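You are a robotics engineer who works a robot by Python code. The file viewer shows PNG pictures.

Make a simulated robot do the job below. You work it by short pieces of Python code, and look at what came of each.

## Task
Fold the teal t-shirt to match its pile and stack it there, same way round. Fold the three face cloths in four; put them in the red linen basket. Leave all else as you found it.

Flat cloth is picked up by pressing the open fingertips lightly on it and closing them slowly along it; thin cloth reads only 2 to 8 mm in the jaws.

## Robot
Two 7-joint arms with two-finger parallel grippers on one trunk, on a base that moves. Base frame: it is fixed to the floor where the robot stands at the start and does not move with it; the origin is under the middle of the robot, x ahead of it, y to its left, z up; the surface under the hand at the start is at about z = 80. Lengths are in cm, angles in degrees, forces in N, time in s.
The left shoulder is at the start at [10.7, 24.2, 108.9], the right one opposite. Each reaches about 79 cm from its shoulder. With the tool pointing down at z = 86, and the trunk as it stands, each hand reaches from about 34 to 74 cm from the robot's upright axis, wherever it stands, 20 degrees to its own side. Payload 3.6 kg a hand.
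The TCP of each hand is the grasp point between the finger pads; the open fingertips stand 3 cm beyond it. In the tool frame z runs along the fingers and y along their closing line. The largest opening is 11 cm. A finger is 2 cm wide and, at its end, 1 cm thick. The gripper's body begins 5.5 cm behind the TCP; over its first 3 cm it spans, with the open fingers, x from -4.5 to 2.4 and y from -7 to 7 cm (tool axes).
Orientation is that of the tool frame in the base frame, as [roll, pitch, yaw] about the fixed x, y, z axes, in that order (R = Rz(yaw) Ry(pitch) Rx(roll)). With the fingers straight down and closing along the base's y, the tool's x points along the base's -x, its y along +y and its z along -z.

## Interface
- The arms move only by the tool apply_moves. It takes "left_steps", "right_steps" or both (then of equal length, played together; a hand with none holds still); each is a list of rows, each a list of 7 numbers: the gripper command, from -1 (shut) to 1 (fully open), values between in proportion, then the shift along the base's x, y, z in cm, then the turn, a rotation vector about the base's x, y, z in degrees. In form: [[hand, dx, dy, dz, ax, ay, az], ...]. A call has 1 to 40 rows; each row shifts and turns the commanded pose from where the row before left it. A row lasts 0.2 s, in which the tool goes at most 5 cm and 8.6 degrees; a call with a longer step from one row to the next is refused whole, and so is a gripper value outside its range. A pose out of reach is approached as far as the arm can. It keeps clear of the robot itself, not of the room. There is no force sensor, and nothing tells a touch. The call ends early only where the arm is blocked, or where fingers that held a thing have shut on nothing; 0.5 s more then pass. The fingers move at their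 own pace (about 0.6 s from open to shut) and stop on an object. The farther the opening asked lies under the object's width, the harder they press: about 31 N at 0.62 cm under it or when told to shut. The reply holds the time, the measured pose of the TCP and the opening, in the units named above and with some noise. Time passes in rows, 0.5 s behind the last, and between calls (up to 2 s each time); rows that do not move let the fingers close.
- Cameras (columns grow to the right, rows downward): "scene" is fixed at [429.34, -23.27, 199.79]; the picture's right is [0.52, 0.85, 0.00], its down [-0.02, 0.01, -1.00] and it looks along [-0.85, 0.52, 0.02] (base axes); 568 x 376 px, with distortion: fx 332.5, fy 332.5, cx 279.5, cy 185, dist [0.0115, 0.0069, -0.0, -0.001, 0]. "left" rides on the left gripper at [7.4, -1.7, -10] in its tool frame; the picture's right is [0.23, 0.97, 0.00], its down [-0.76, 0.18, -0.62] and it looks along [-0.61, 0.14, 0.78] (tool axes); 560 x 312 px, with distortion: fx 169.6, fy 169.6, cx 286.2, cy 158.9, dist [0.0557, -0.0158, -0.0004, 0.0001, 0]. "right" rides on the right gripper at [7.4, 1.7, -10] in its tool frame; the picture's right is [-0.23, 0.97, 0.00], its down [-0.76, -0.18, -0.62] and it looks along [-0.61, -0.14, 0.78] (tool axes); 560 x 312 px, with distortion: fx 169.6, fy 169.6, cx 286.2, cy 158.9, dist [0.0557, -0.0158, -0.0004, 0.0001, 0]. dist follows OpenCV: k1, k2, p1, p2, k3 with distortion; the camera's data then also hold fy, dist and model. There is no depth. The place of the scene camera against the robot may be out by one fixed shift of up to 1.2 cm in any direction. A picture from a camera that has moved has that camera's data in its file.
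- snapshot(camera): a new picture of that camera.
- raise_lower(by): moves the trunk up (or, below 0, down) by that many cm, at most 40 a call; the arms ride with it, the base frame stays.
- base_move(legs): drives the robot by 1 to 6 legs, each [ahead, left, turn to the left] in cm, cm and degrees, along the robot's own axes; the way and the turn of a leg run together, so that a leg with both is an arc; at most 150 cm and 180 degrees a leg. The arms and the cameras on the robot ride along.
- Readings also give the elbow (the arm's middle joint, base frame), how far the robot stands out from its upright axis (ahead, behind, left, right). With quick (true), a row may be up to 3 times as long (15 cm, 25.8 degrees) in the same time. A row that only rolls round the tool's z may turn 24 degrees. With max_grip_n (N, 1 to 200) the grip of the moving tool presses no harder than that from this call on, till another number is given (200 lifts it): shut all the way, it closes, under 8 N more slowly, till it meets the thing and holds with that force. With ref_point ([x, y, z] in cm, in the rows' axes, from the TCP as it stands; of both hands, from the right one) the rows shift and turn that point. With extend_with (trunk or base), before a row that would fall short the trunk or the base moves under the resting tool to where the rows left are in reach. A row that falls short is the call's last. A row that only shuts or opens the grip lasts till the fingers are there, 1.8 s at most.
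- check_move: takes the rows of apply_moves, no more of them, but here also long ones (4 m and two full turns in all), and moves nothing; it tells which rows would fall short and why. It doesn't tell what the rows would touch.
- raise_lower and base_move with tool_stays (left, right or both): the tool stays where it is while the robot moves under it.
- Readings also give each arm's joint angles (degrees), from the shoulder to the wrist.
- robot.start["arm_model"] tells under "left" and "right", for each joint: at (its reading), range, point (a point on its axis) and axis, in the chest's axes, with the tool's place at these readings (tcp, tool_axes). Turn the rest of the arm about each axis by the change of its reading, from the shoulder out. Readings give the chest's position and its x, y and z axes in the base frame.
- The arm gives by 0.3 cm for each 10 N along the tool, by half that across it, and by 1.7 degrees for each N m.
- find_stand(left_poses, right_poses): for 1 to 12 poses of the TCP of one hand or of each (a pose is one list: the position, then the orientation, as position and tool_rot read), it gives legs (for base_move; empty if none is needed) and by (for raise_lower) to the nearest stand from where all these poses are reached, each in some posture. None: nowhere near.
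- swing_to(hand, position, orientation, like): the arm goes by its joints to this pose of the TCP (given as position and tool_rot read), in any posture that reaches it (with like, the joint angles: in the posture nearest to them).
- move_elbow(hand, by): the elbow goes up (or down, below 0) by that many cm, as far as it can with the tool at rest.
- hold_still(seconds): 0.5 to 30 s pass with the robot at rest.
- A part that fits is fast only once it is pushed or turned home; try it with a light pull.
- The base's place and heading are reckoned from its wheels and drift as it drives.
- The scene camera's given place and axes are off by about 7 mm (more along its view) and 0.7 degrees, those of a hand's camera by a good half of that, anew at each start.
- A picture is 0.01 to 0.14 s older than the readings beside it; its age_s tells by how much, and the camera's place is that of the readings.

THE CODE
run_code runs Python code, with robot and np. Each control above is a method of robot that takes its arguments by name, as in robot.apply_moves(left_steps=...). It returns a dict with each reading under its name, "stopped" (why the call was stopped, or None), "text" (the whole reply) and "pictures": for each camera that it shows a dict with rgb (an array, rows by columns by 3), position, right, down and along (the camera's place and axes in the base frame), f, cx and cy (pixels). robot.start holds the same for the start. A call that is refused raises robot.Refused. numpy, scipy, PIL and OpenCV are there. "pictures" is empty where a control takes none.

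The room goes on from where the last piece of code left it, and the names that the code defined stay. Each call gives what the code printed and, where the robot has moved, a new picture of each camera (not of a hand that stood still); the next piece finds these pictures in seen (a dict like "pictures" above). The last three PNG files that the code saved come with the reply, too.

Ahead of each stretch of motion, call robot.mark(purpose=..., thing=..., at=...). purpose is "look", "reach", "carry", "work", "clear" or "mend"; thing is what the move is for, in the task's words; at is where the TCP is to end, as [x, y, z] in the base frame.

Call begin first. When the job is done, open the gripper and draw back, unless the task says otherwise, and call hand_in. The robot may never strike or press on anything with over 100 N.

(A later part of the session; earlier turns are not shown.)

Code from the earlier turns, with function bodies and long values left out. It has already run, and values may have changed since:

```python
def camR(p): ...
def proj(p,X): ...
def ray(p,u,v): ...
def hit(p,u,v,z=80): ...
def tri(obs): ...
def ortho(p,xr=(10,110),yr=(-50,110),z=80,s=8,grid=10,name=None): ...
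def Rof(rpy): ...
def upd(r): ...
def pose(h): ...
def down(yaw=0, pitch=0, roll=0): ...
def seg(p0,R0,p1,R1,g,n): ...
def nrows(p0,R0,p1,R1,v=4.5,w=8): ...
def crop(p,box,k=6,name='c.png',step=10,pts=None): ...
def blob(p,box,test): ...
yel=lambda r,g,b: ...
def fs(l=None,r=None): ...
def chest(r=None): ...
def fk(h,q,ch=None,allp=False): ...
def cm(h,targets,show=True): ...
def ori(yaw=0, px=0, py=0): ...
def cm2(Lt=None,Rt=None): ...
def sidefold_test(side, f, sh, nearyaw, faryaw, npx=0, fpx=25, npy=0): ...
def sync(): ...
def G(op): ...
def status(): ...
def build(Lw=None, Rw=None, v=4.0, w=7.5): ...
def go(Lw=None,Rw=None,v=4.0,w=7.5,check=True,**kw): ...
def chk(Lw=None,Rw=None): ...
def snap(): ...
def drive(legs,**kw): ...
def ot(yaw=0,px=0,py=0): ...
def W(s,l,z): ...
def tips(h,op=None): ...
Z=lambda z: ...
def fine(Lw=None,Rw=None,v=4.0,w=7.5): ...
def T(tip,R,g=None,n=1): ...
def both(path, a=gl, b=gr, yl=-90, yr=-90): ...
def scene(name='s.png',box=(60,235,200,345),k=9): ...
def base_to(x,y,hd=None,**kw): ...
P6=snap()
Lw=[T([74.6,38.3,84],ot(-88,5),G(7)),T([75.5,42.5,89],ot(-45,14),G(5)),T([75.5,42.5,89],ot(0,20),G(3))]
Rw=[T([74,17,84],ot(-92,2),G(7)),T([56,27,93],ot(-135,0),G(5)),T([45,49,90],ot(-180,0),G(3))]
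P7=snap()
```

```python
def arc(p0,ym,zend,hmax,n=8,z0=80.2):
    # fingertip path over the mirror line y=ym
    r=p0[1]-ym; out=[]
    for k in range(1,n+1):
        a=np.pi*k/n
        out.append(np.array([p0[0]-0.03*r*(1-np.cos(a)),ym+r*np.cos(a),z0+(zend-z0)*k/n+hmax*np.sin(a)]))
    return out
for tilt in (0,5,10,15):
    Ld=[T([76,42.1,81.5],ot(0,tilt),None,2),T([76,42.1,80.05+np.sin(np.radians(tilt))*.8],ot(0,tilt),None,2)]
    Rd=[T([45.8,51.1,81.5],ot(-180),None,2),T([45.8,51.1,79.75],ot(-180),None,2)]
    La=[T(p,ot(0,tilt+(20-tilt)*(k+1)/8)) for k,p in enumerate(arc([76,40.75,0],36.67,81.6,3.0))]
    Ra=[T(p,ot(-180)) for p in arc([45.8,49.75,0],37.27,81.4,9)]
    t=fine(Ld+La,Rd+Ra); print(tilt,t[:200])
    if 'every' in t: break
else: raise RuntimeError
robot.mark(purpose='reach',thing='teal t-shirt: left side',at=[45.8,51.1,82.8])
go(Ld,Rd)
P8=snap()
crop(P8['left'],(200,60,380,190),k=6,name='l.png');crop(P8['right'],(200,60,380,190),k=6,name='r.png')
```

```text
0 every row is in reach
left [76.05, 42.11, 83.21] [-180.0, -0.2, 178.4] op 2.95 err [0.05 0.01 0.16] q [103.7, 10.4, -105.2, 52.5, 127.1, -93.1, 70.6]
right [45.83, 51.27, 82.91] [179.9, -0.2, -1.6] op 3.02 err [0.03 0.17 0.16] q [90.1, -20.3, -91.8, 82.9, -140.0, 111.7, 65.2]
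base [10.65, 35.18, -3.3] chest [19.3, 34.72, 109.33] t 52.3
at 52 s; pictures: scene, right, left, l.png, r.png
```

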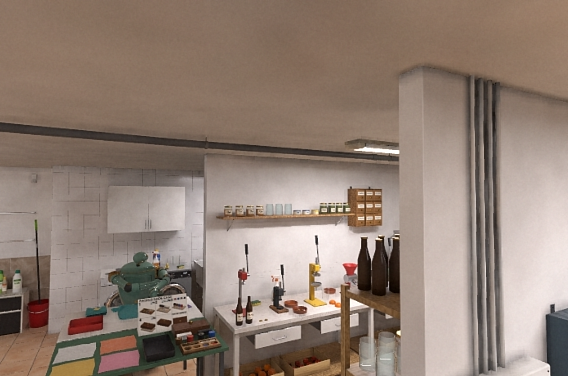

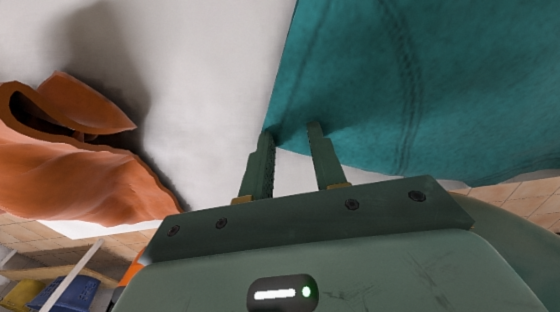

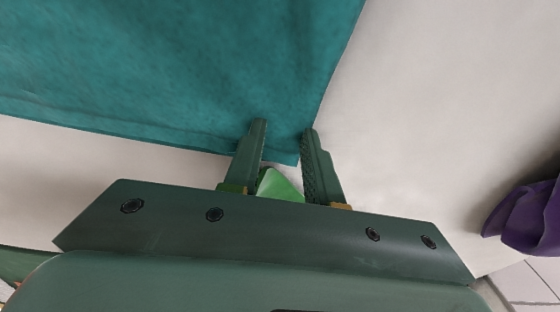

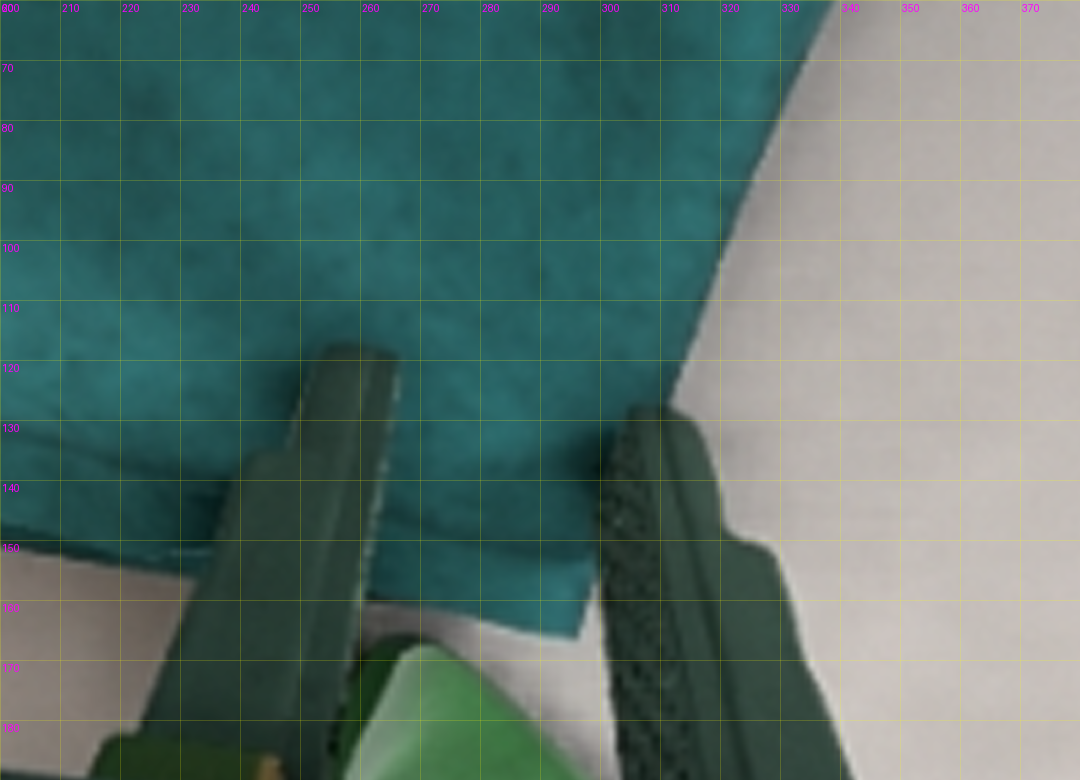

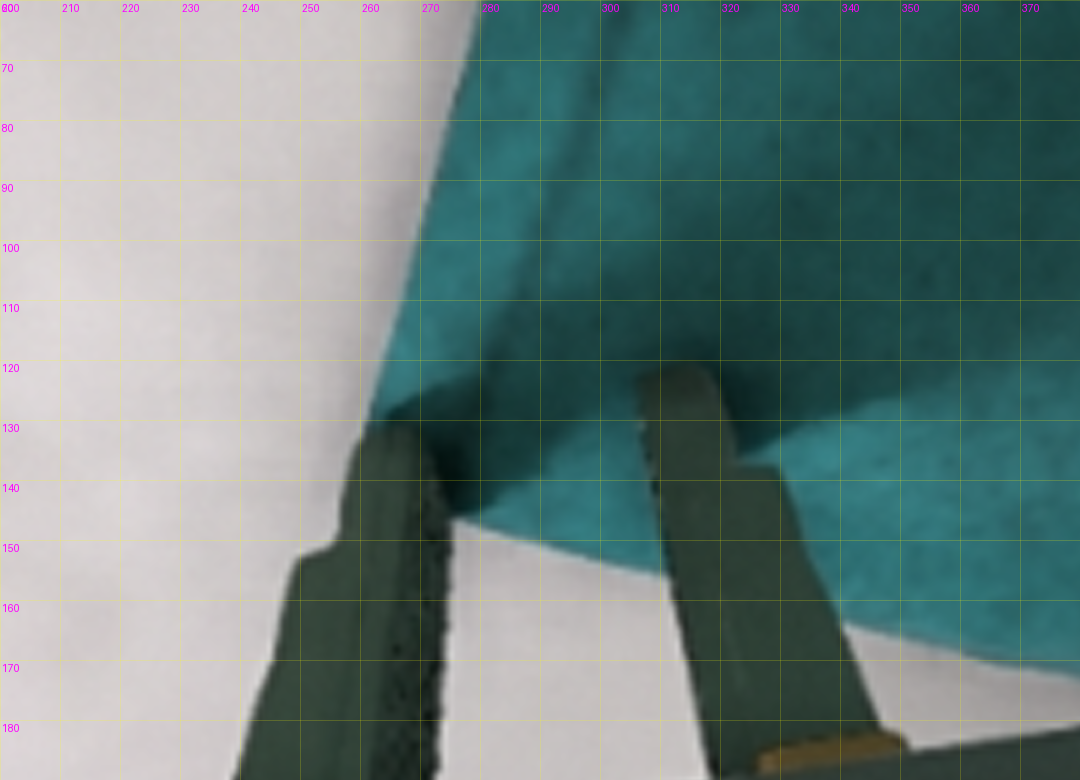

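```python
go([T([76,40.75,80.0],ot(0),-1,7),T([76,40.75,80.0],ot(0),-1,1)],[T([45.8,49.75,79.72],ot(-180),-1,7),T([45.8,49.75,79.72],ot(-180),-1,1)])
P8=snap()
crop(P8['left'],(200,60,380,190),k=6,name='l.png');crop(P8['right'],(200,60,380,190),k=6,name='r.png')
```

```text
left [76.09, 40.88, 83.22] [179.9, 0.3, 178.5] op 0.4 err [0.09 0.13 0.22] q [103.6, 8.4, -105.0, 51.0, 126.7, -93.1, 71.3]
right [45.81, 49.98, 82.93] [-179.7, -0.2, -1.5] op 0.0 err [0.01 0.23 0.21] q [90.1, -17.6, -91.7, 86.8, -140.1, 111.7, 66.2]
base [10.65, 35.18, -3.3] chest [19.32, 34.75, 109.31] t 54.1
at 54 s; pictures: scene, right, left, l.png, r.png
```

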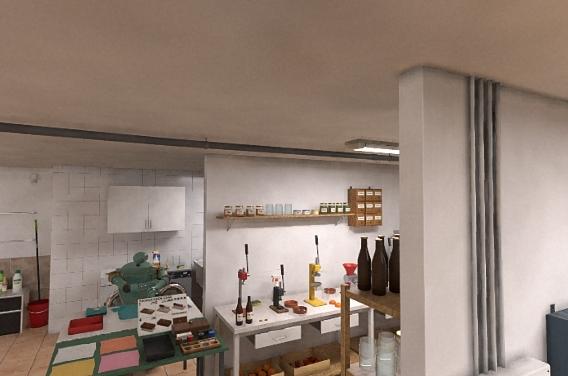

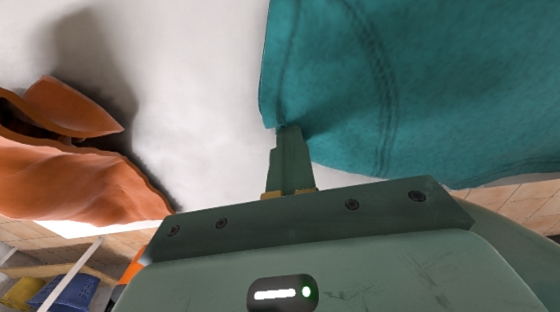

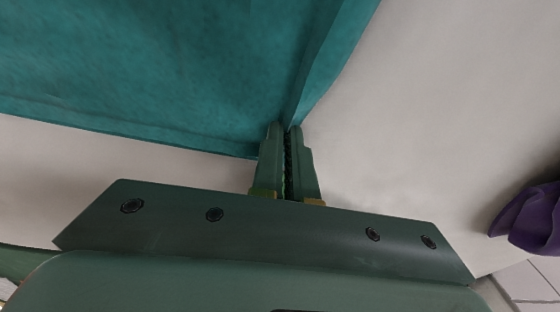

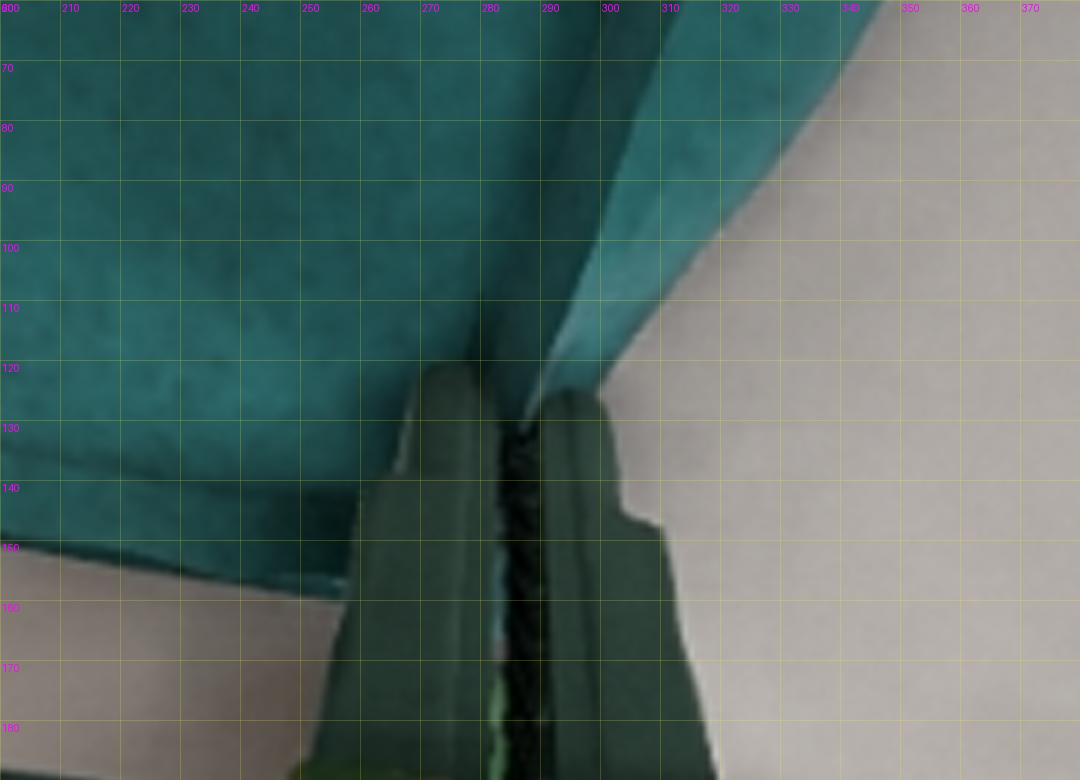

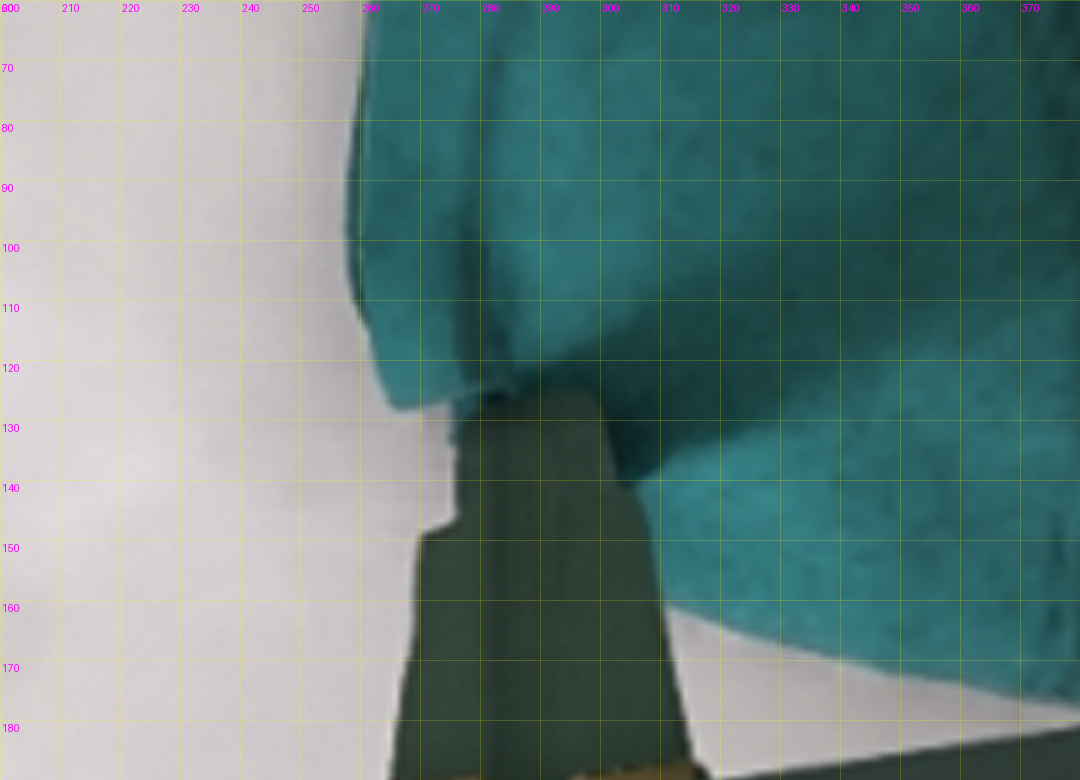

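```python
robot.mark(purpose='mend',thing='teal t-shirt: left sleeve',at=[46.8,49.3,85.5])
go(None,[T([45.8,49.75,81.8],ot(-180),None,1),T([46.8,49.2,82.5],ot(-180),G(4.6),2)])
P8=snap()
ortho(P8['right'],xr=(35,58),yr=(35,60),z=80.3,s=40,grid=1,name='r.png')
```

```text
left [76.09, 40.85, 83.22] [179.9, 0.2, 178.5] op 0.4 err [0.09 0.1  0.22] q [103.6, 8.4, -105.0, 50.9, 126.8, -93.1, 71.3]
right [46.87, 49.42, 85.58] [-180.0, 0.0, -1.5] op 4.57 err [0.07 0.22 0.08] q [93.7, -16.6, -89.4, 87.1, -137.7, 113.8, 64.1]
base [10.65, 35.18, -3.3] chest [19.33, 34.75, 109.31] t 55.1
at 55 s; pictures: scene, right, r.png
```

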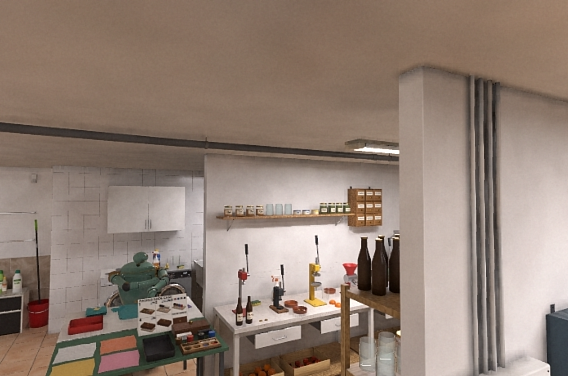

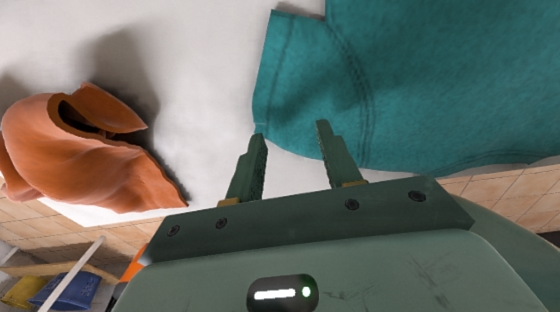

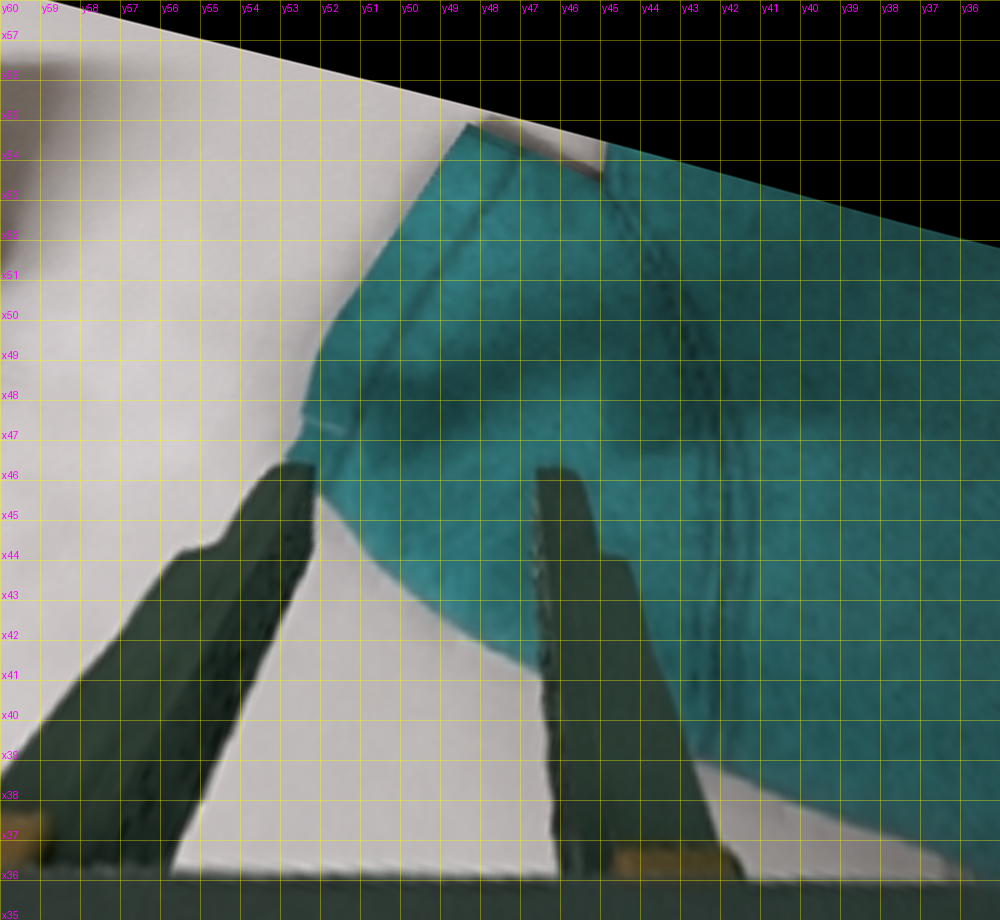

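```python
robot.mark(purpose='mend',thing='teal t-shirt: left sleeve',at=[47,47.2,82.7])
go(None,[T([47,48.45,80.6],ot(-180),None,2),T([47,48.45,79.68],ot(-180),None,2),T([47,48.45,79.68],ot(-180),None,1),T([47,47.0,79.68],ot(-180),-1,12),T([47,47.0,79.68],ot(-180),-1,1)])
P8=snap()
crop(P8['right'],(200,40,380,190),k=6,name='r.png')
```

```text
left [76.09, 40.85, 83.23] [179.9, 0.3, 178.5] op 0.4 err [0.09 0.1  0.23] q [103.5, 8.4, -105.0, 50.9, 126.7, -93.1, 71.3]
right [46.99, 47.27, 82.91] [-179.8, -0.1, -1.6] op 0.32 err [-0.01  0.27  0.23] q [90.9, -12.3, -91.8, 91.4, -139.2, 111.2, 65.9]
base [10.65, 35.18, -3.3] chest [19.31, 34.75, 109.31] t 58.8
at 59 s; pictures: scene, right, r.png
```

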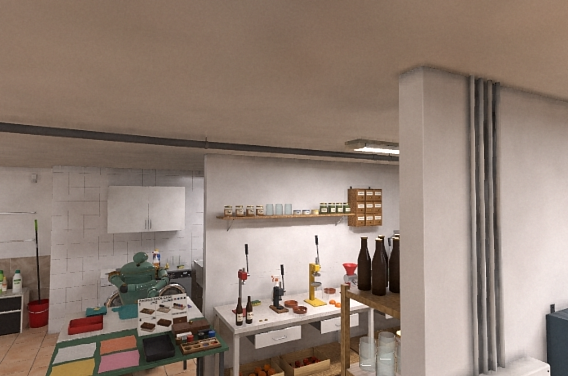

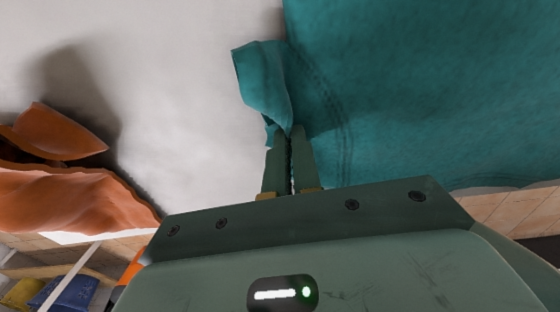

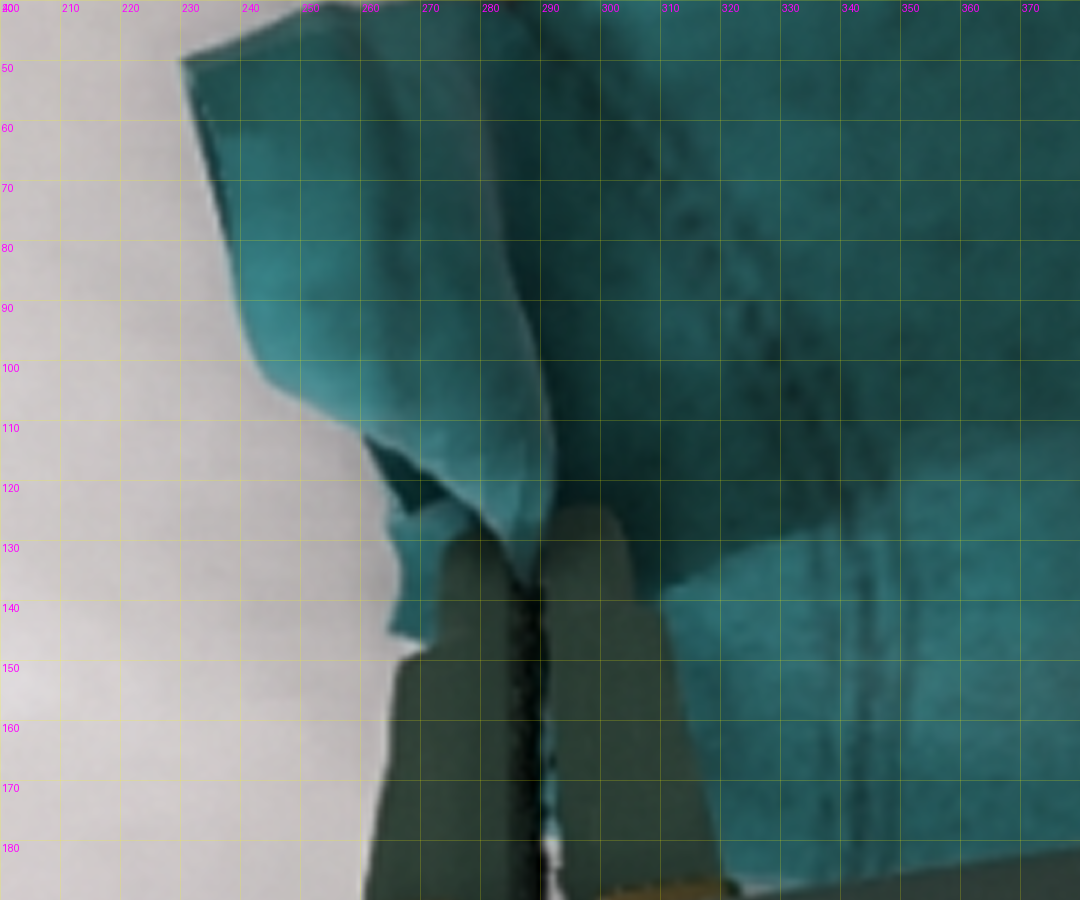

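```python
La=[T(p,ot(0,20*(k+1)/8,8*(k+1)/8),None,2) for k,p in enumerate(arc([76,40.7,0],36.65,81.5,2.8))]
Ra=[T(p,ot(-180,0,0),None,2) for p in arc([47,46.4,0],37.2,81.3,7.0)]
robot.mark(purpose='work',thing='teal t-shirt: fold the left side in',at=list(map(float,Ra[-1][0])))
go(La,Ra)
P9=snap()
ortho(P9['left'],xr=(60,90),yr=(10,55),z=80.5,s=22,grid=5,name='l.png');ortho(P9['right'],xr=(30,60),yr=(5,50),z=80.5,s=22,grid=5,name='r.png')
```

```text
left [74.76, 32.34, 84.22] [171.3, 19.7, 175.5] op 0.4 err [ 0.04  0.1  -0.07] q [109.3, -1.7, -114.3, 62.6, 107.8, -83.2, 92.2]
right [46.54, 28.14, 84.34] [179.9, -0.1, -1.7] op 0.32 err [0.09 0.14 0.04] q [92.3, 23.0, -90.2, 126.2, -138.9, 113.3, 64.2]
base [10.65, 35.18, -3.3] chest [19.38, 34.72, 109.31] t 62.4
at 62 s; pictures: scene, right, left, l.png, r.png
```

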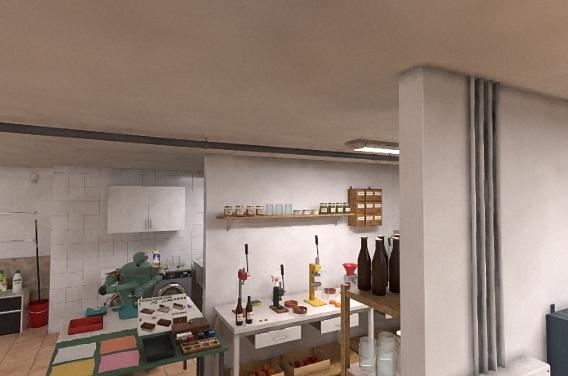

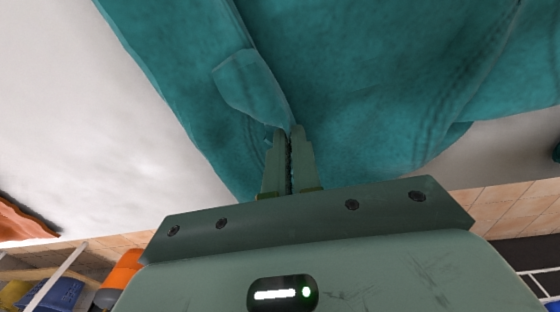

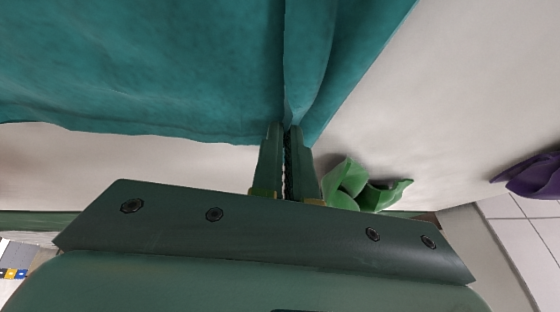

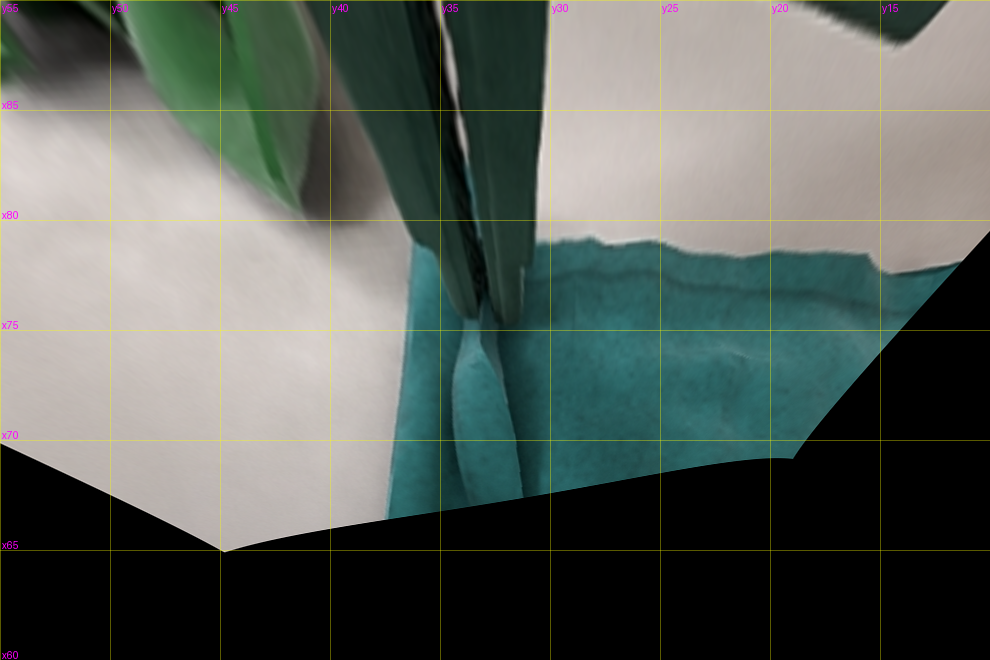

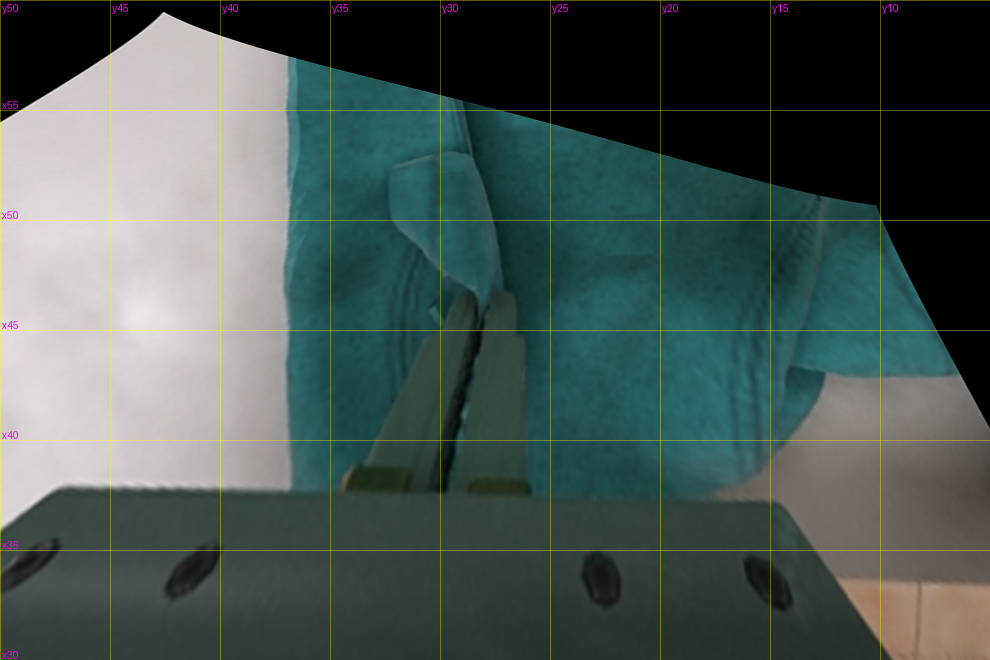

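```python
robot.mark(purpose='clear',thing='teal t-shirt: left side',at=[46.5,26.5,92])
go([T([75.8,32.3,81.2],ot(0,20,8),None,1),T([75.8,31.2,81.2],ot(0,20,8),G(2.6),3),T([75.8,30.6,83],ot(0,20,8),G(3),2),T([73,31,92],ot(0,15,0),G(4))],
   [T([46.5,27.8,81.0],ot(-180),None,1),T([46.5,26.7,81.0],ot(-180),G(2.6),3),T([46.5,26.0,83],ot(-180),G(3),2),T([48,22,92],ot(-180),G(4))])
P9=snap()
ortho(P9['left'],xr=(55,90),yr=(0,55),z=80.5,s=20,grid=5,name='l.png');ortho(P9['right'],xr=(28,63),yr=(-5,50),z=80.5,s=20,grid=5,name='r.png')
```

```text
left [72.29, 31.03, 94.81] [-179.8, 14.9, 178.3] op 3.96 err [ 0.07  0.01 -0.09] q [119.6, 3.6, -106.3, 69.5, 122.7, -89.6, 92.9]
right [48.1, 22.15, 95.0] [-179.8, 0.2, -1.8] op 4.0 err [0.1  0.15 0.  ] q [105.1, 34.7, -79.9, 129.5, -123.6, 120.5, 52.7]
base [10.65, 35.18, -3.3] chest [19.39, 34.71, 109.3] t 64.7
at 65 s; pictures: scene, right, left, l.png, r.png
```

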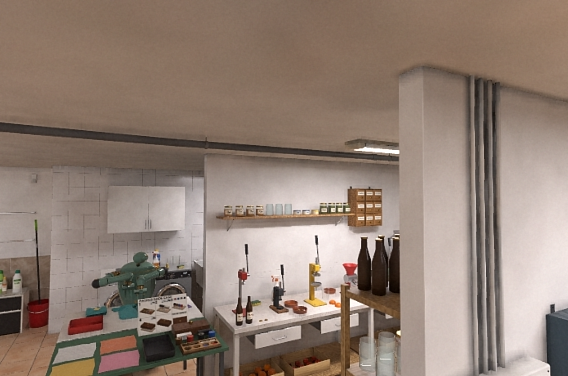

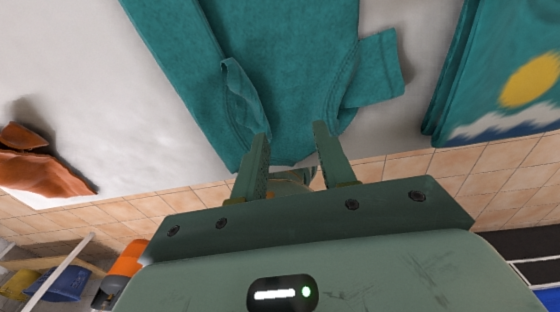

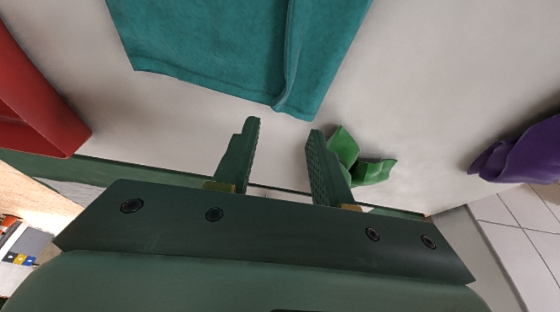

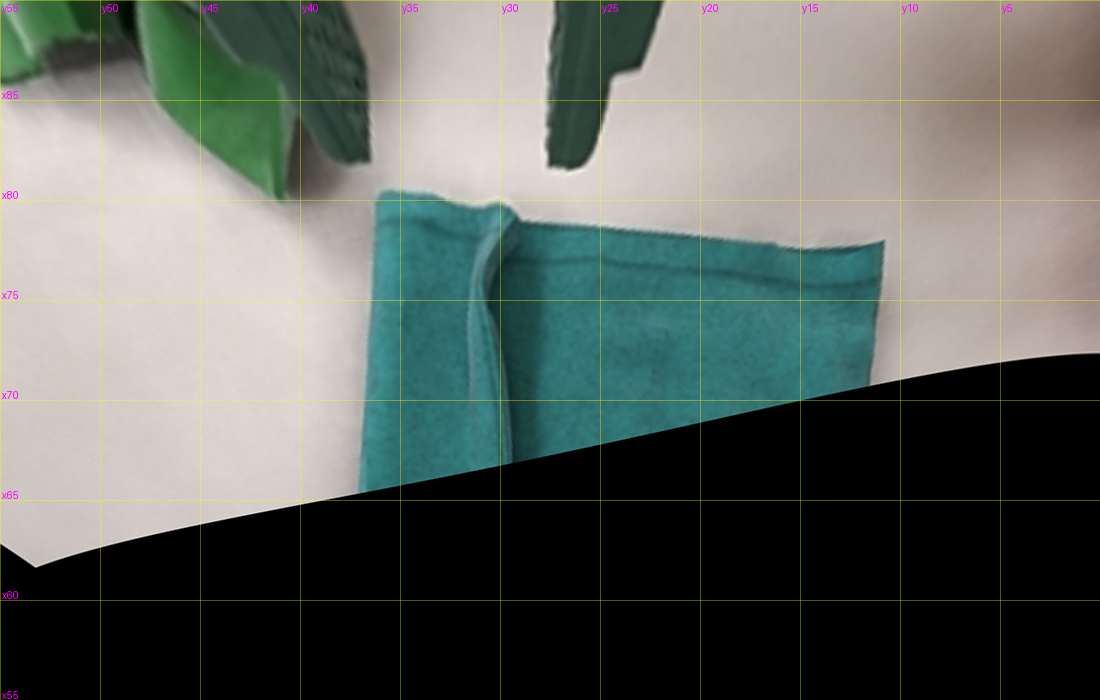

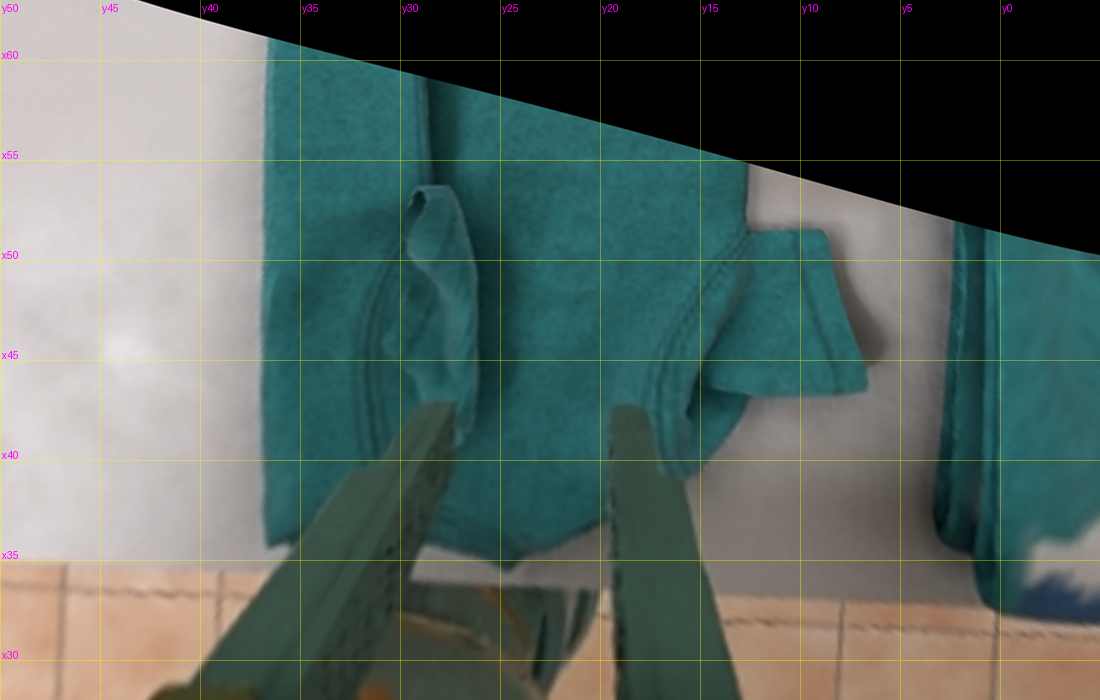

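```python
robot.mark(purpose='reach',thing='teal t-shirt: right side',at=[47,10.5,93])
base_to(10.0,20.5)
Lw=[T([60,27,94],ot(0,5),G(4.6)),T([48,20,93],ot(0,0),G(4.6)),T([47,11,91],ot(0,0),G(4.6))]
Rw=[T([58,-2,93],ot(-180,5),G(4)),T([72,5,92],ot(-180,12),G(4)),T([74.5,13,89],ot(-180,10),G(4))]
print(fine(Lw,Rw,4.5,8.4))
go(Lw,Rw,v=4.5,w=8.4)
P10=snap()
ortho(P10['left'],xr=(33,68),yr=(-5,45),z=80.5,s=20,grid=5,name='l.png');ortho(P10['right'],xr=(33,85),yr=(-5,45),z=80.5,s=20,grid=5,name='r.png')
```

```text
left [71.69, 16.41, 94.79] [-179.9, 14.9, 178.5] op 3.96 err [0. 0. 0.] q [119.6, 3.6, -106.3, 69.4, 122.7, -89.7, 92.9]
right [47.5, 7.45, 95.03] [-179.9, 0.1, -1.7] op 4.0 err [0. 0. 0.] q [105.2, 34.6, -79.9, 129.5, -123.6, 120.6, 52.7]
base [9.87, 20.5, -3.3] chest [18.78, 19.93, 109.28] t 66.4
every row is in reach
left [46.95, 11.0, 94.0] [-179.9, 0.1, 178.3] op 4.57 err [-0.05  0.    0.  ] q [130.7, -2.3, -105.0, 104.2, 136.8, -82.2, 123.8]
right [73.98, 13.12, 91.91] [179.8, -9.8, -1.6] op 4.0 err [ 0.    0.1  -0.04] q [105.6, 8.0, -88.7, 62.6, -130.1, 104.2, 20.5]
base [9.87, 20.5, -3.3] chest [18.77, 19.97, 109.28] t 69.1
at 69 s; pictures: scene, right, left, l.png, r.png
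```

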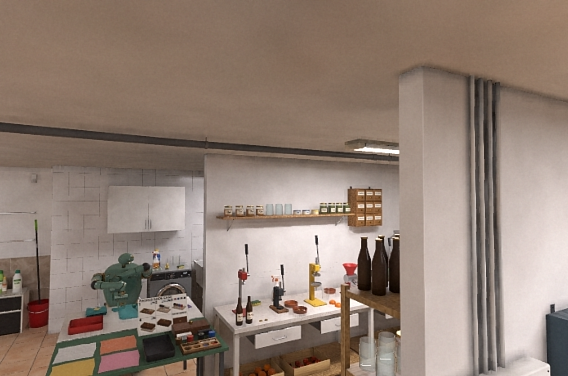

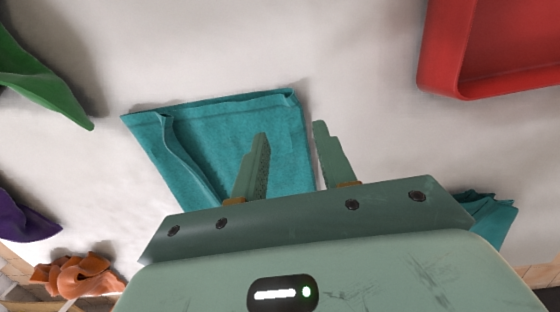

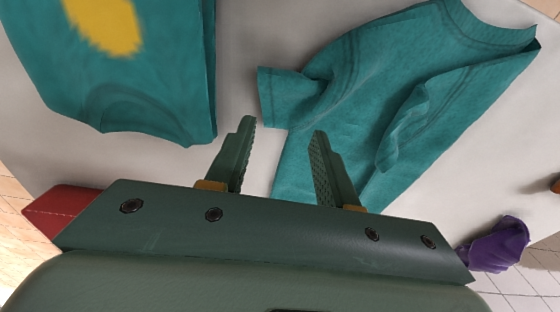

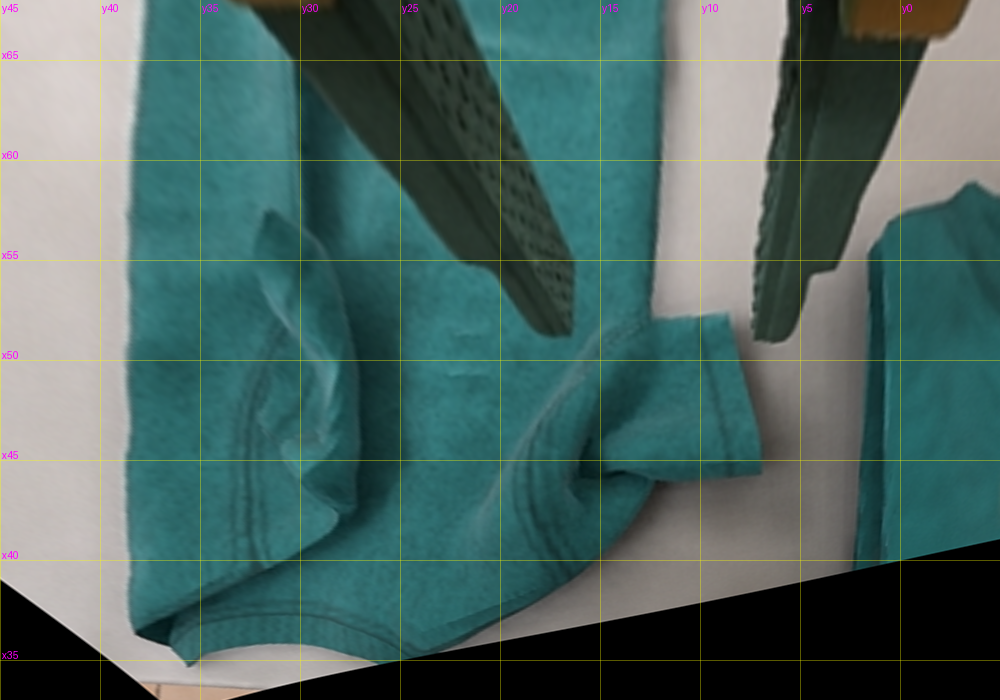

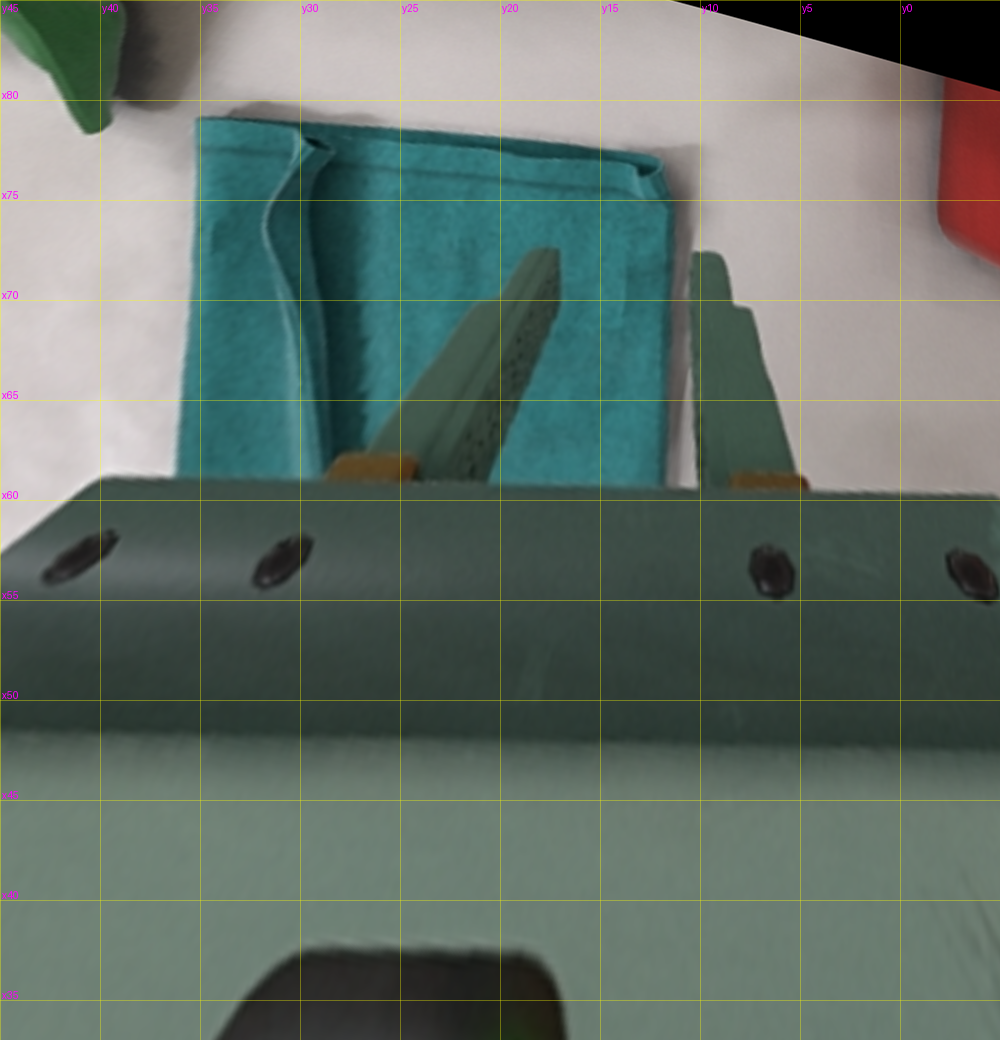

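```python
Ld=[T([47.3,11.2,82],ot(0),None,3),T([47.3,11.2,80.25],ot(0),None,3)]
Rd=[T([73.8,13.6,82],ot(-180),G(3),3),T([73.8,13.6,79.8],ot(-180),None,3)]
La=[T(p,ot(0)) for p in arc([47.3,12,0],19.0,81.8,7)]
Ra=[T(p,ot(-180,12*(k+1)/8)) for k,p in enumerate(arc([73.8,15.1,0],17.8,81.3,2.4))]
print(fine(Ld+La,Rd+Ra))
go(Ld,Rd)
P8=snap()
crop(P8['left'],(200,60,380,190),k=6,name='l.png');crop(P8['right'],(200,60,380,190),k=6,name='r.png')
```

```text
every row is in reach
left [47.25, 11.26, 83.39] [-179.9, 0.0, 178.3] op 4.57 err [-0.05  0.06  0.14] q [118.5, -5.3, -113.9, 103.3, 119.9, -73.7, 125.3]
right [73.79, 13.66, 82.95] [-179.9, -0.1, -1.6] op 2.99 err [-0.01  0.06  0.15] q [97.2, 0.4, -90.8, 45.0, -125.8, 101.7, 11.7]
base [9.87, 20.5, -3.3] chest [18.74, 19.97, 109.23] t 70.7
at 71 s; pictures: scene, right, left, l.png, r.png
```

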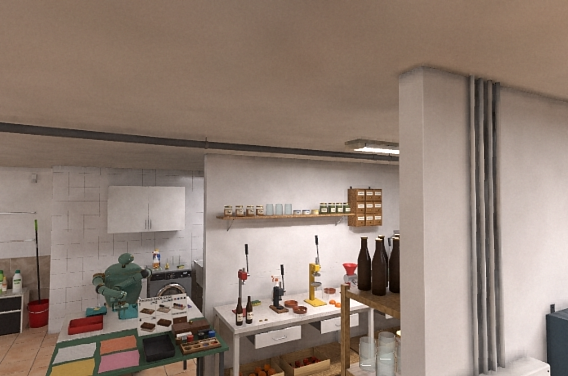

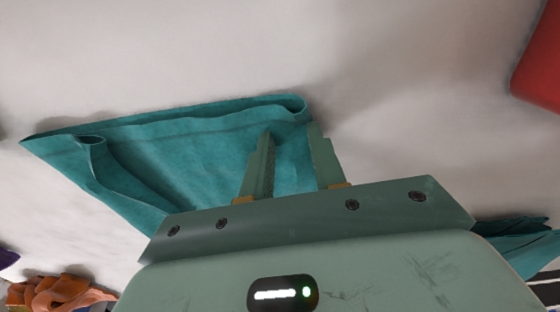

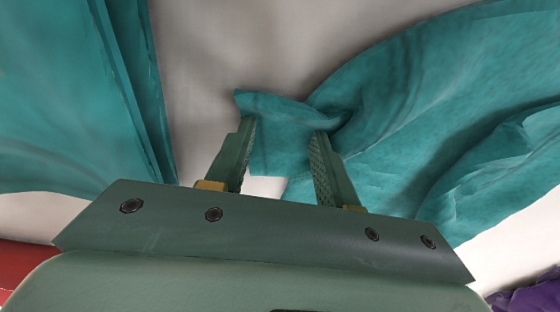

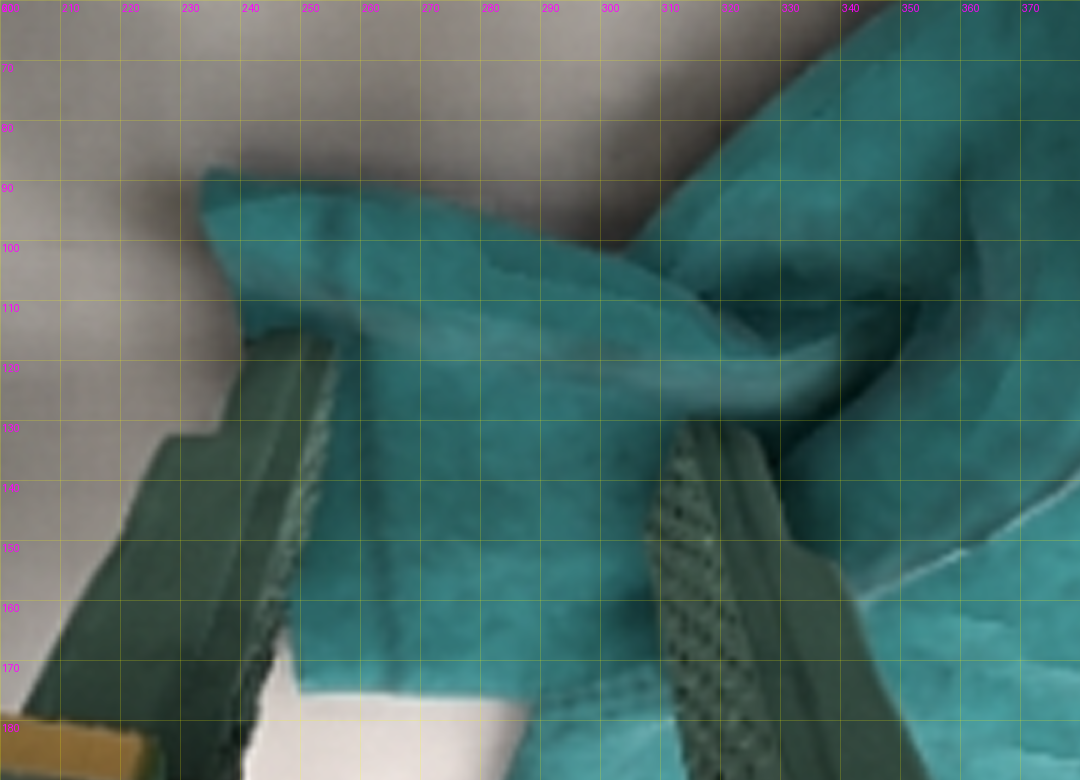

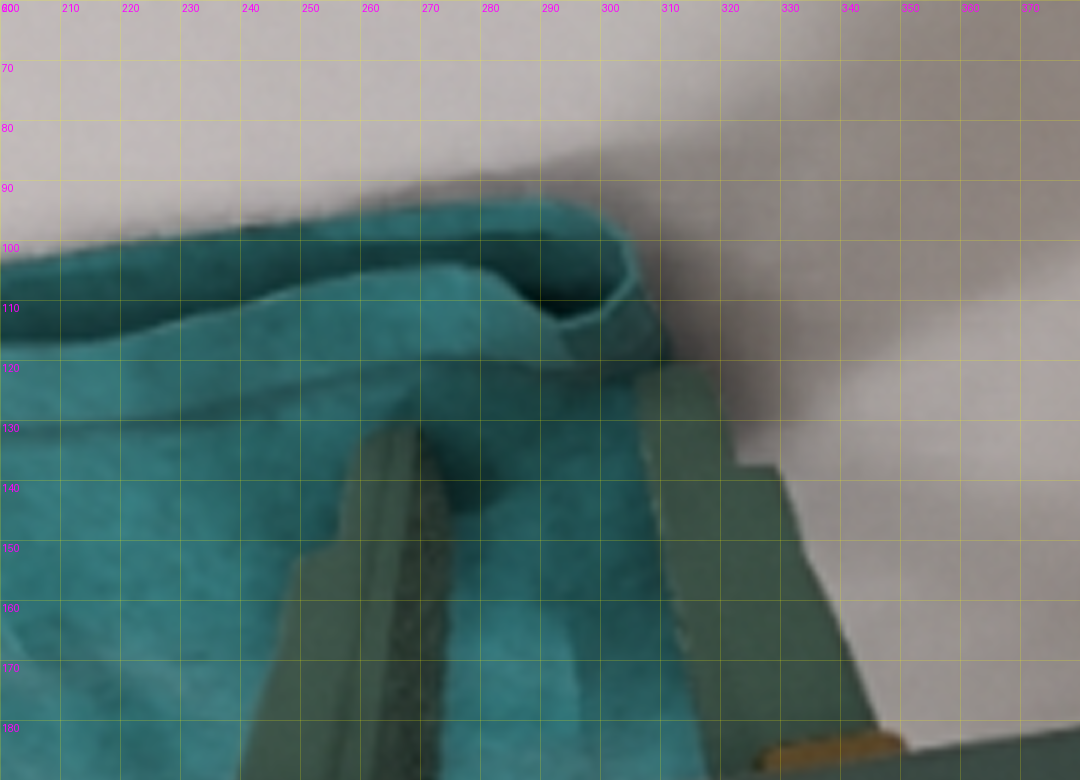

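```python
go([T([47.3,11.2,80.1],ot(0),-1,12),T([47.3,11.2,80.1],ot(0),-1,1)],[T([73.8,14.8,79.72],ot(-180),-1,12),T([73.8,14.8,79.72],ot(-180),-1,1)])
P8=snap()
```

```text
left [47.27, 11.23, 83.35] [179.9, -0.1, 178.3] op 0.4 err [-0.03  0.03  0.25] q [118.4, -5.4, -114.0, 103.0, 120.2, -73.8, 125.1]
right [73.78, 14.81, 82.97] [179.8, -0.2, -1.6] op 0.4 err [-0.02  0.01  0.25] q [97.3, -2.1, -91.1, 42.3, -125.8, 101.7, 11.6]
base [9.87, 20.5, -3.3] chest [18.7, 19.97, 109.25] t 73.4
at 73 s; pictures: scene, right, left
```

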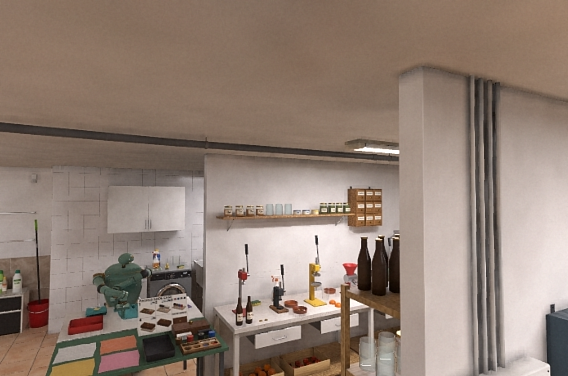

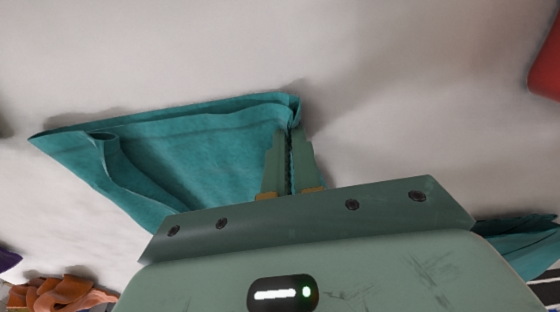

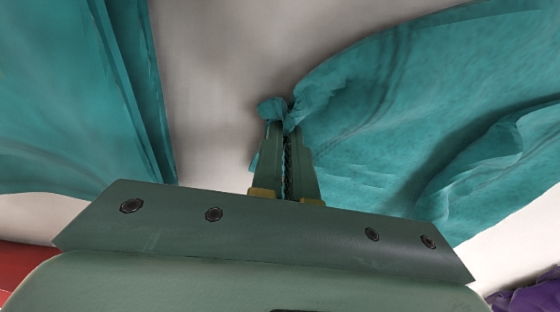

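```python
La=[T(p,ot(0),None,2) for p in arc([47.0,11.0,0],18.8,82.3,6.8)]
Ra=[T(p,ot(-180,12*(k+1)/8),None,2) for k,p in enumerate(arc([73.8,14.9,0],17.8,81.4,2.4))]
robot.mark(purpose='work',thing='teal t-shirt: fold the right side in',at=list(map(float,La[-1][0])))
go(La,Ra)
P11=snap()
ortho(P11['left'],xr=(33,63),yr=(5,45),z=80.7,s=25,grid=5,name='l.png');ortho(P11['right'],xr=(55,85),yr=(5,45),z=80.7,s=25,grid=5,name='r.png')
```

```text
left [47.5, 26.71, 85.34] [179.9, 0.1, 178.4] op 0.4 err [0.03 0.11 0.04] q [122.7, 23.4, -117.9, 129.1, 112.1, -75.2, 123.9]
right [73.34, 20.83, 84.33] [-179.9, -11.8, -1.5] op 0.4 err [-0.01  0.11 -0.  ] q [96.8, -4.4, -89.3, 52.8, -135.4, 95.7, 27.9]
base [9.87, 20.5, -3.3] chest [18.78, 19.99, 109.37] t 77.0
at 77 s; pictures: scene, right, left, l.png, r.png
```

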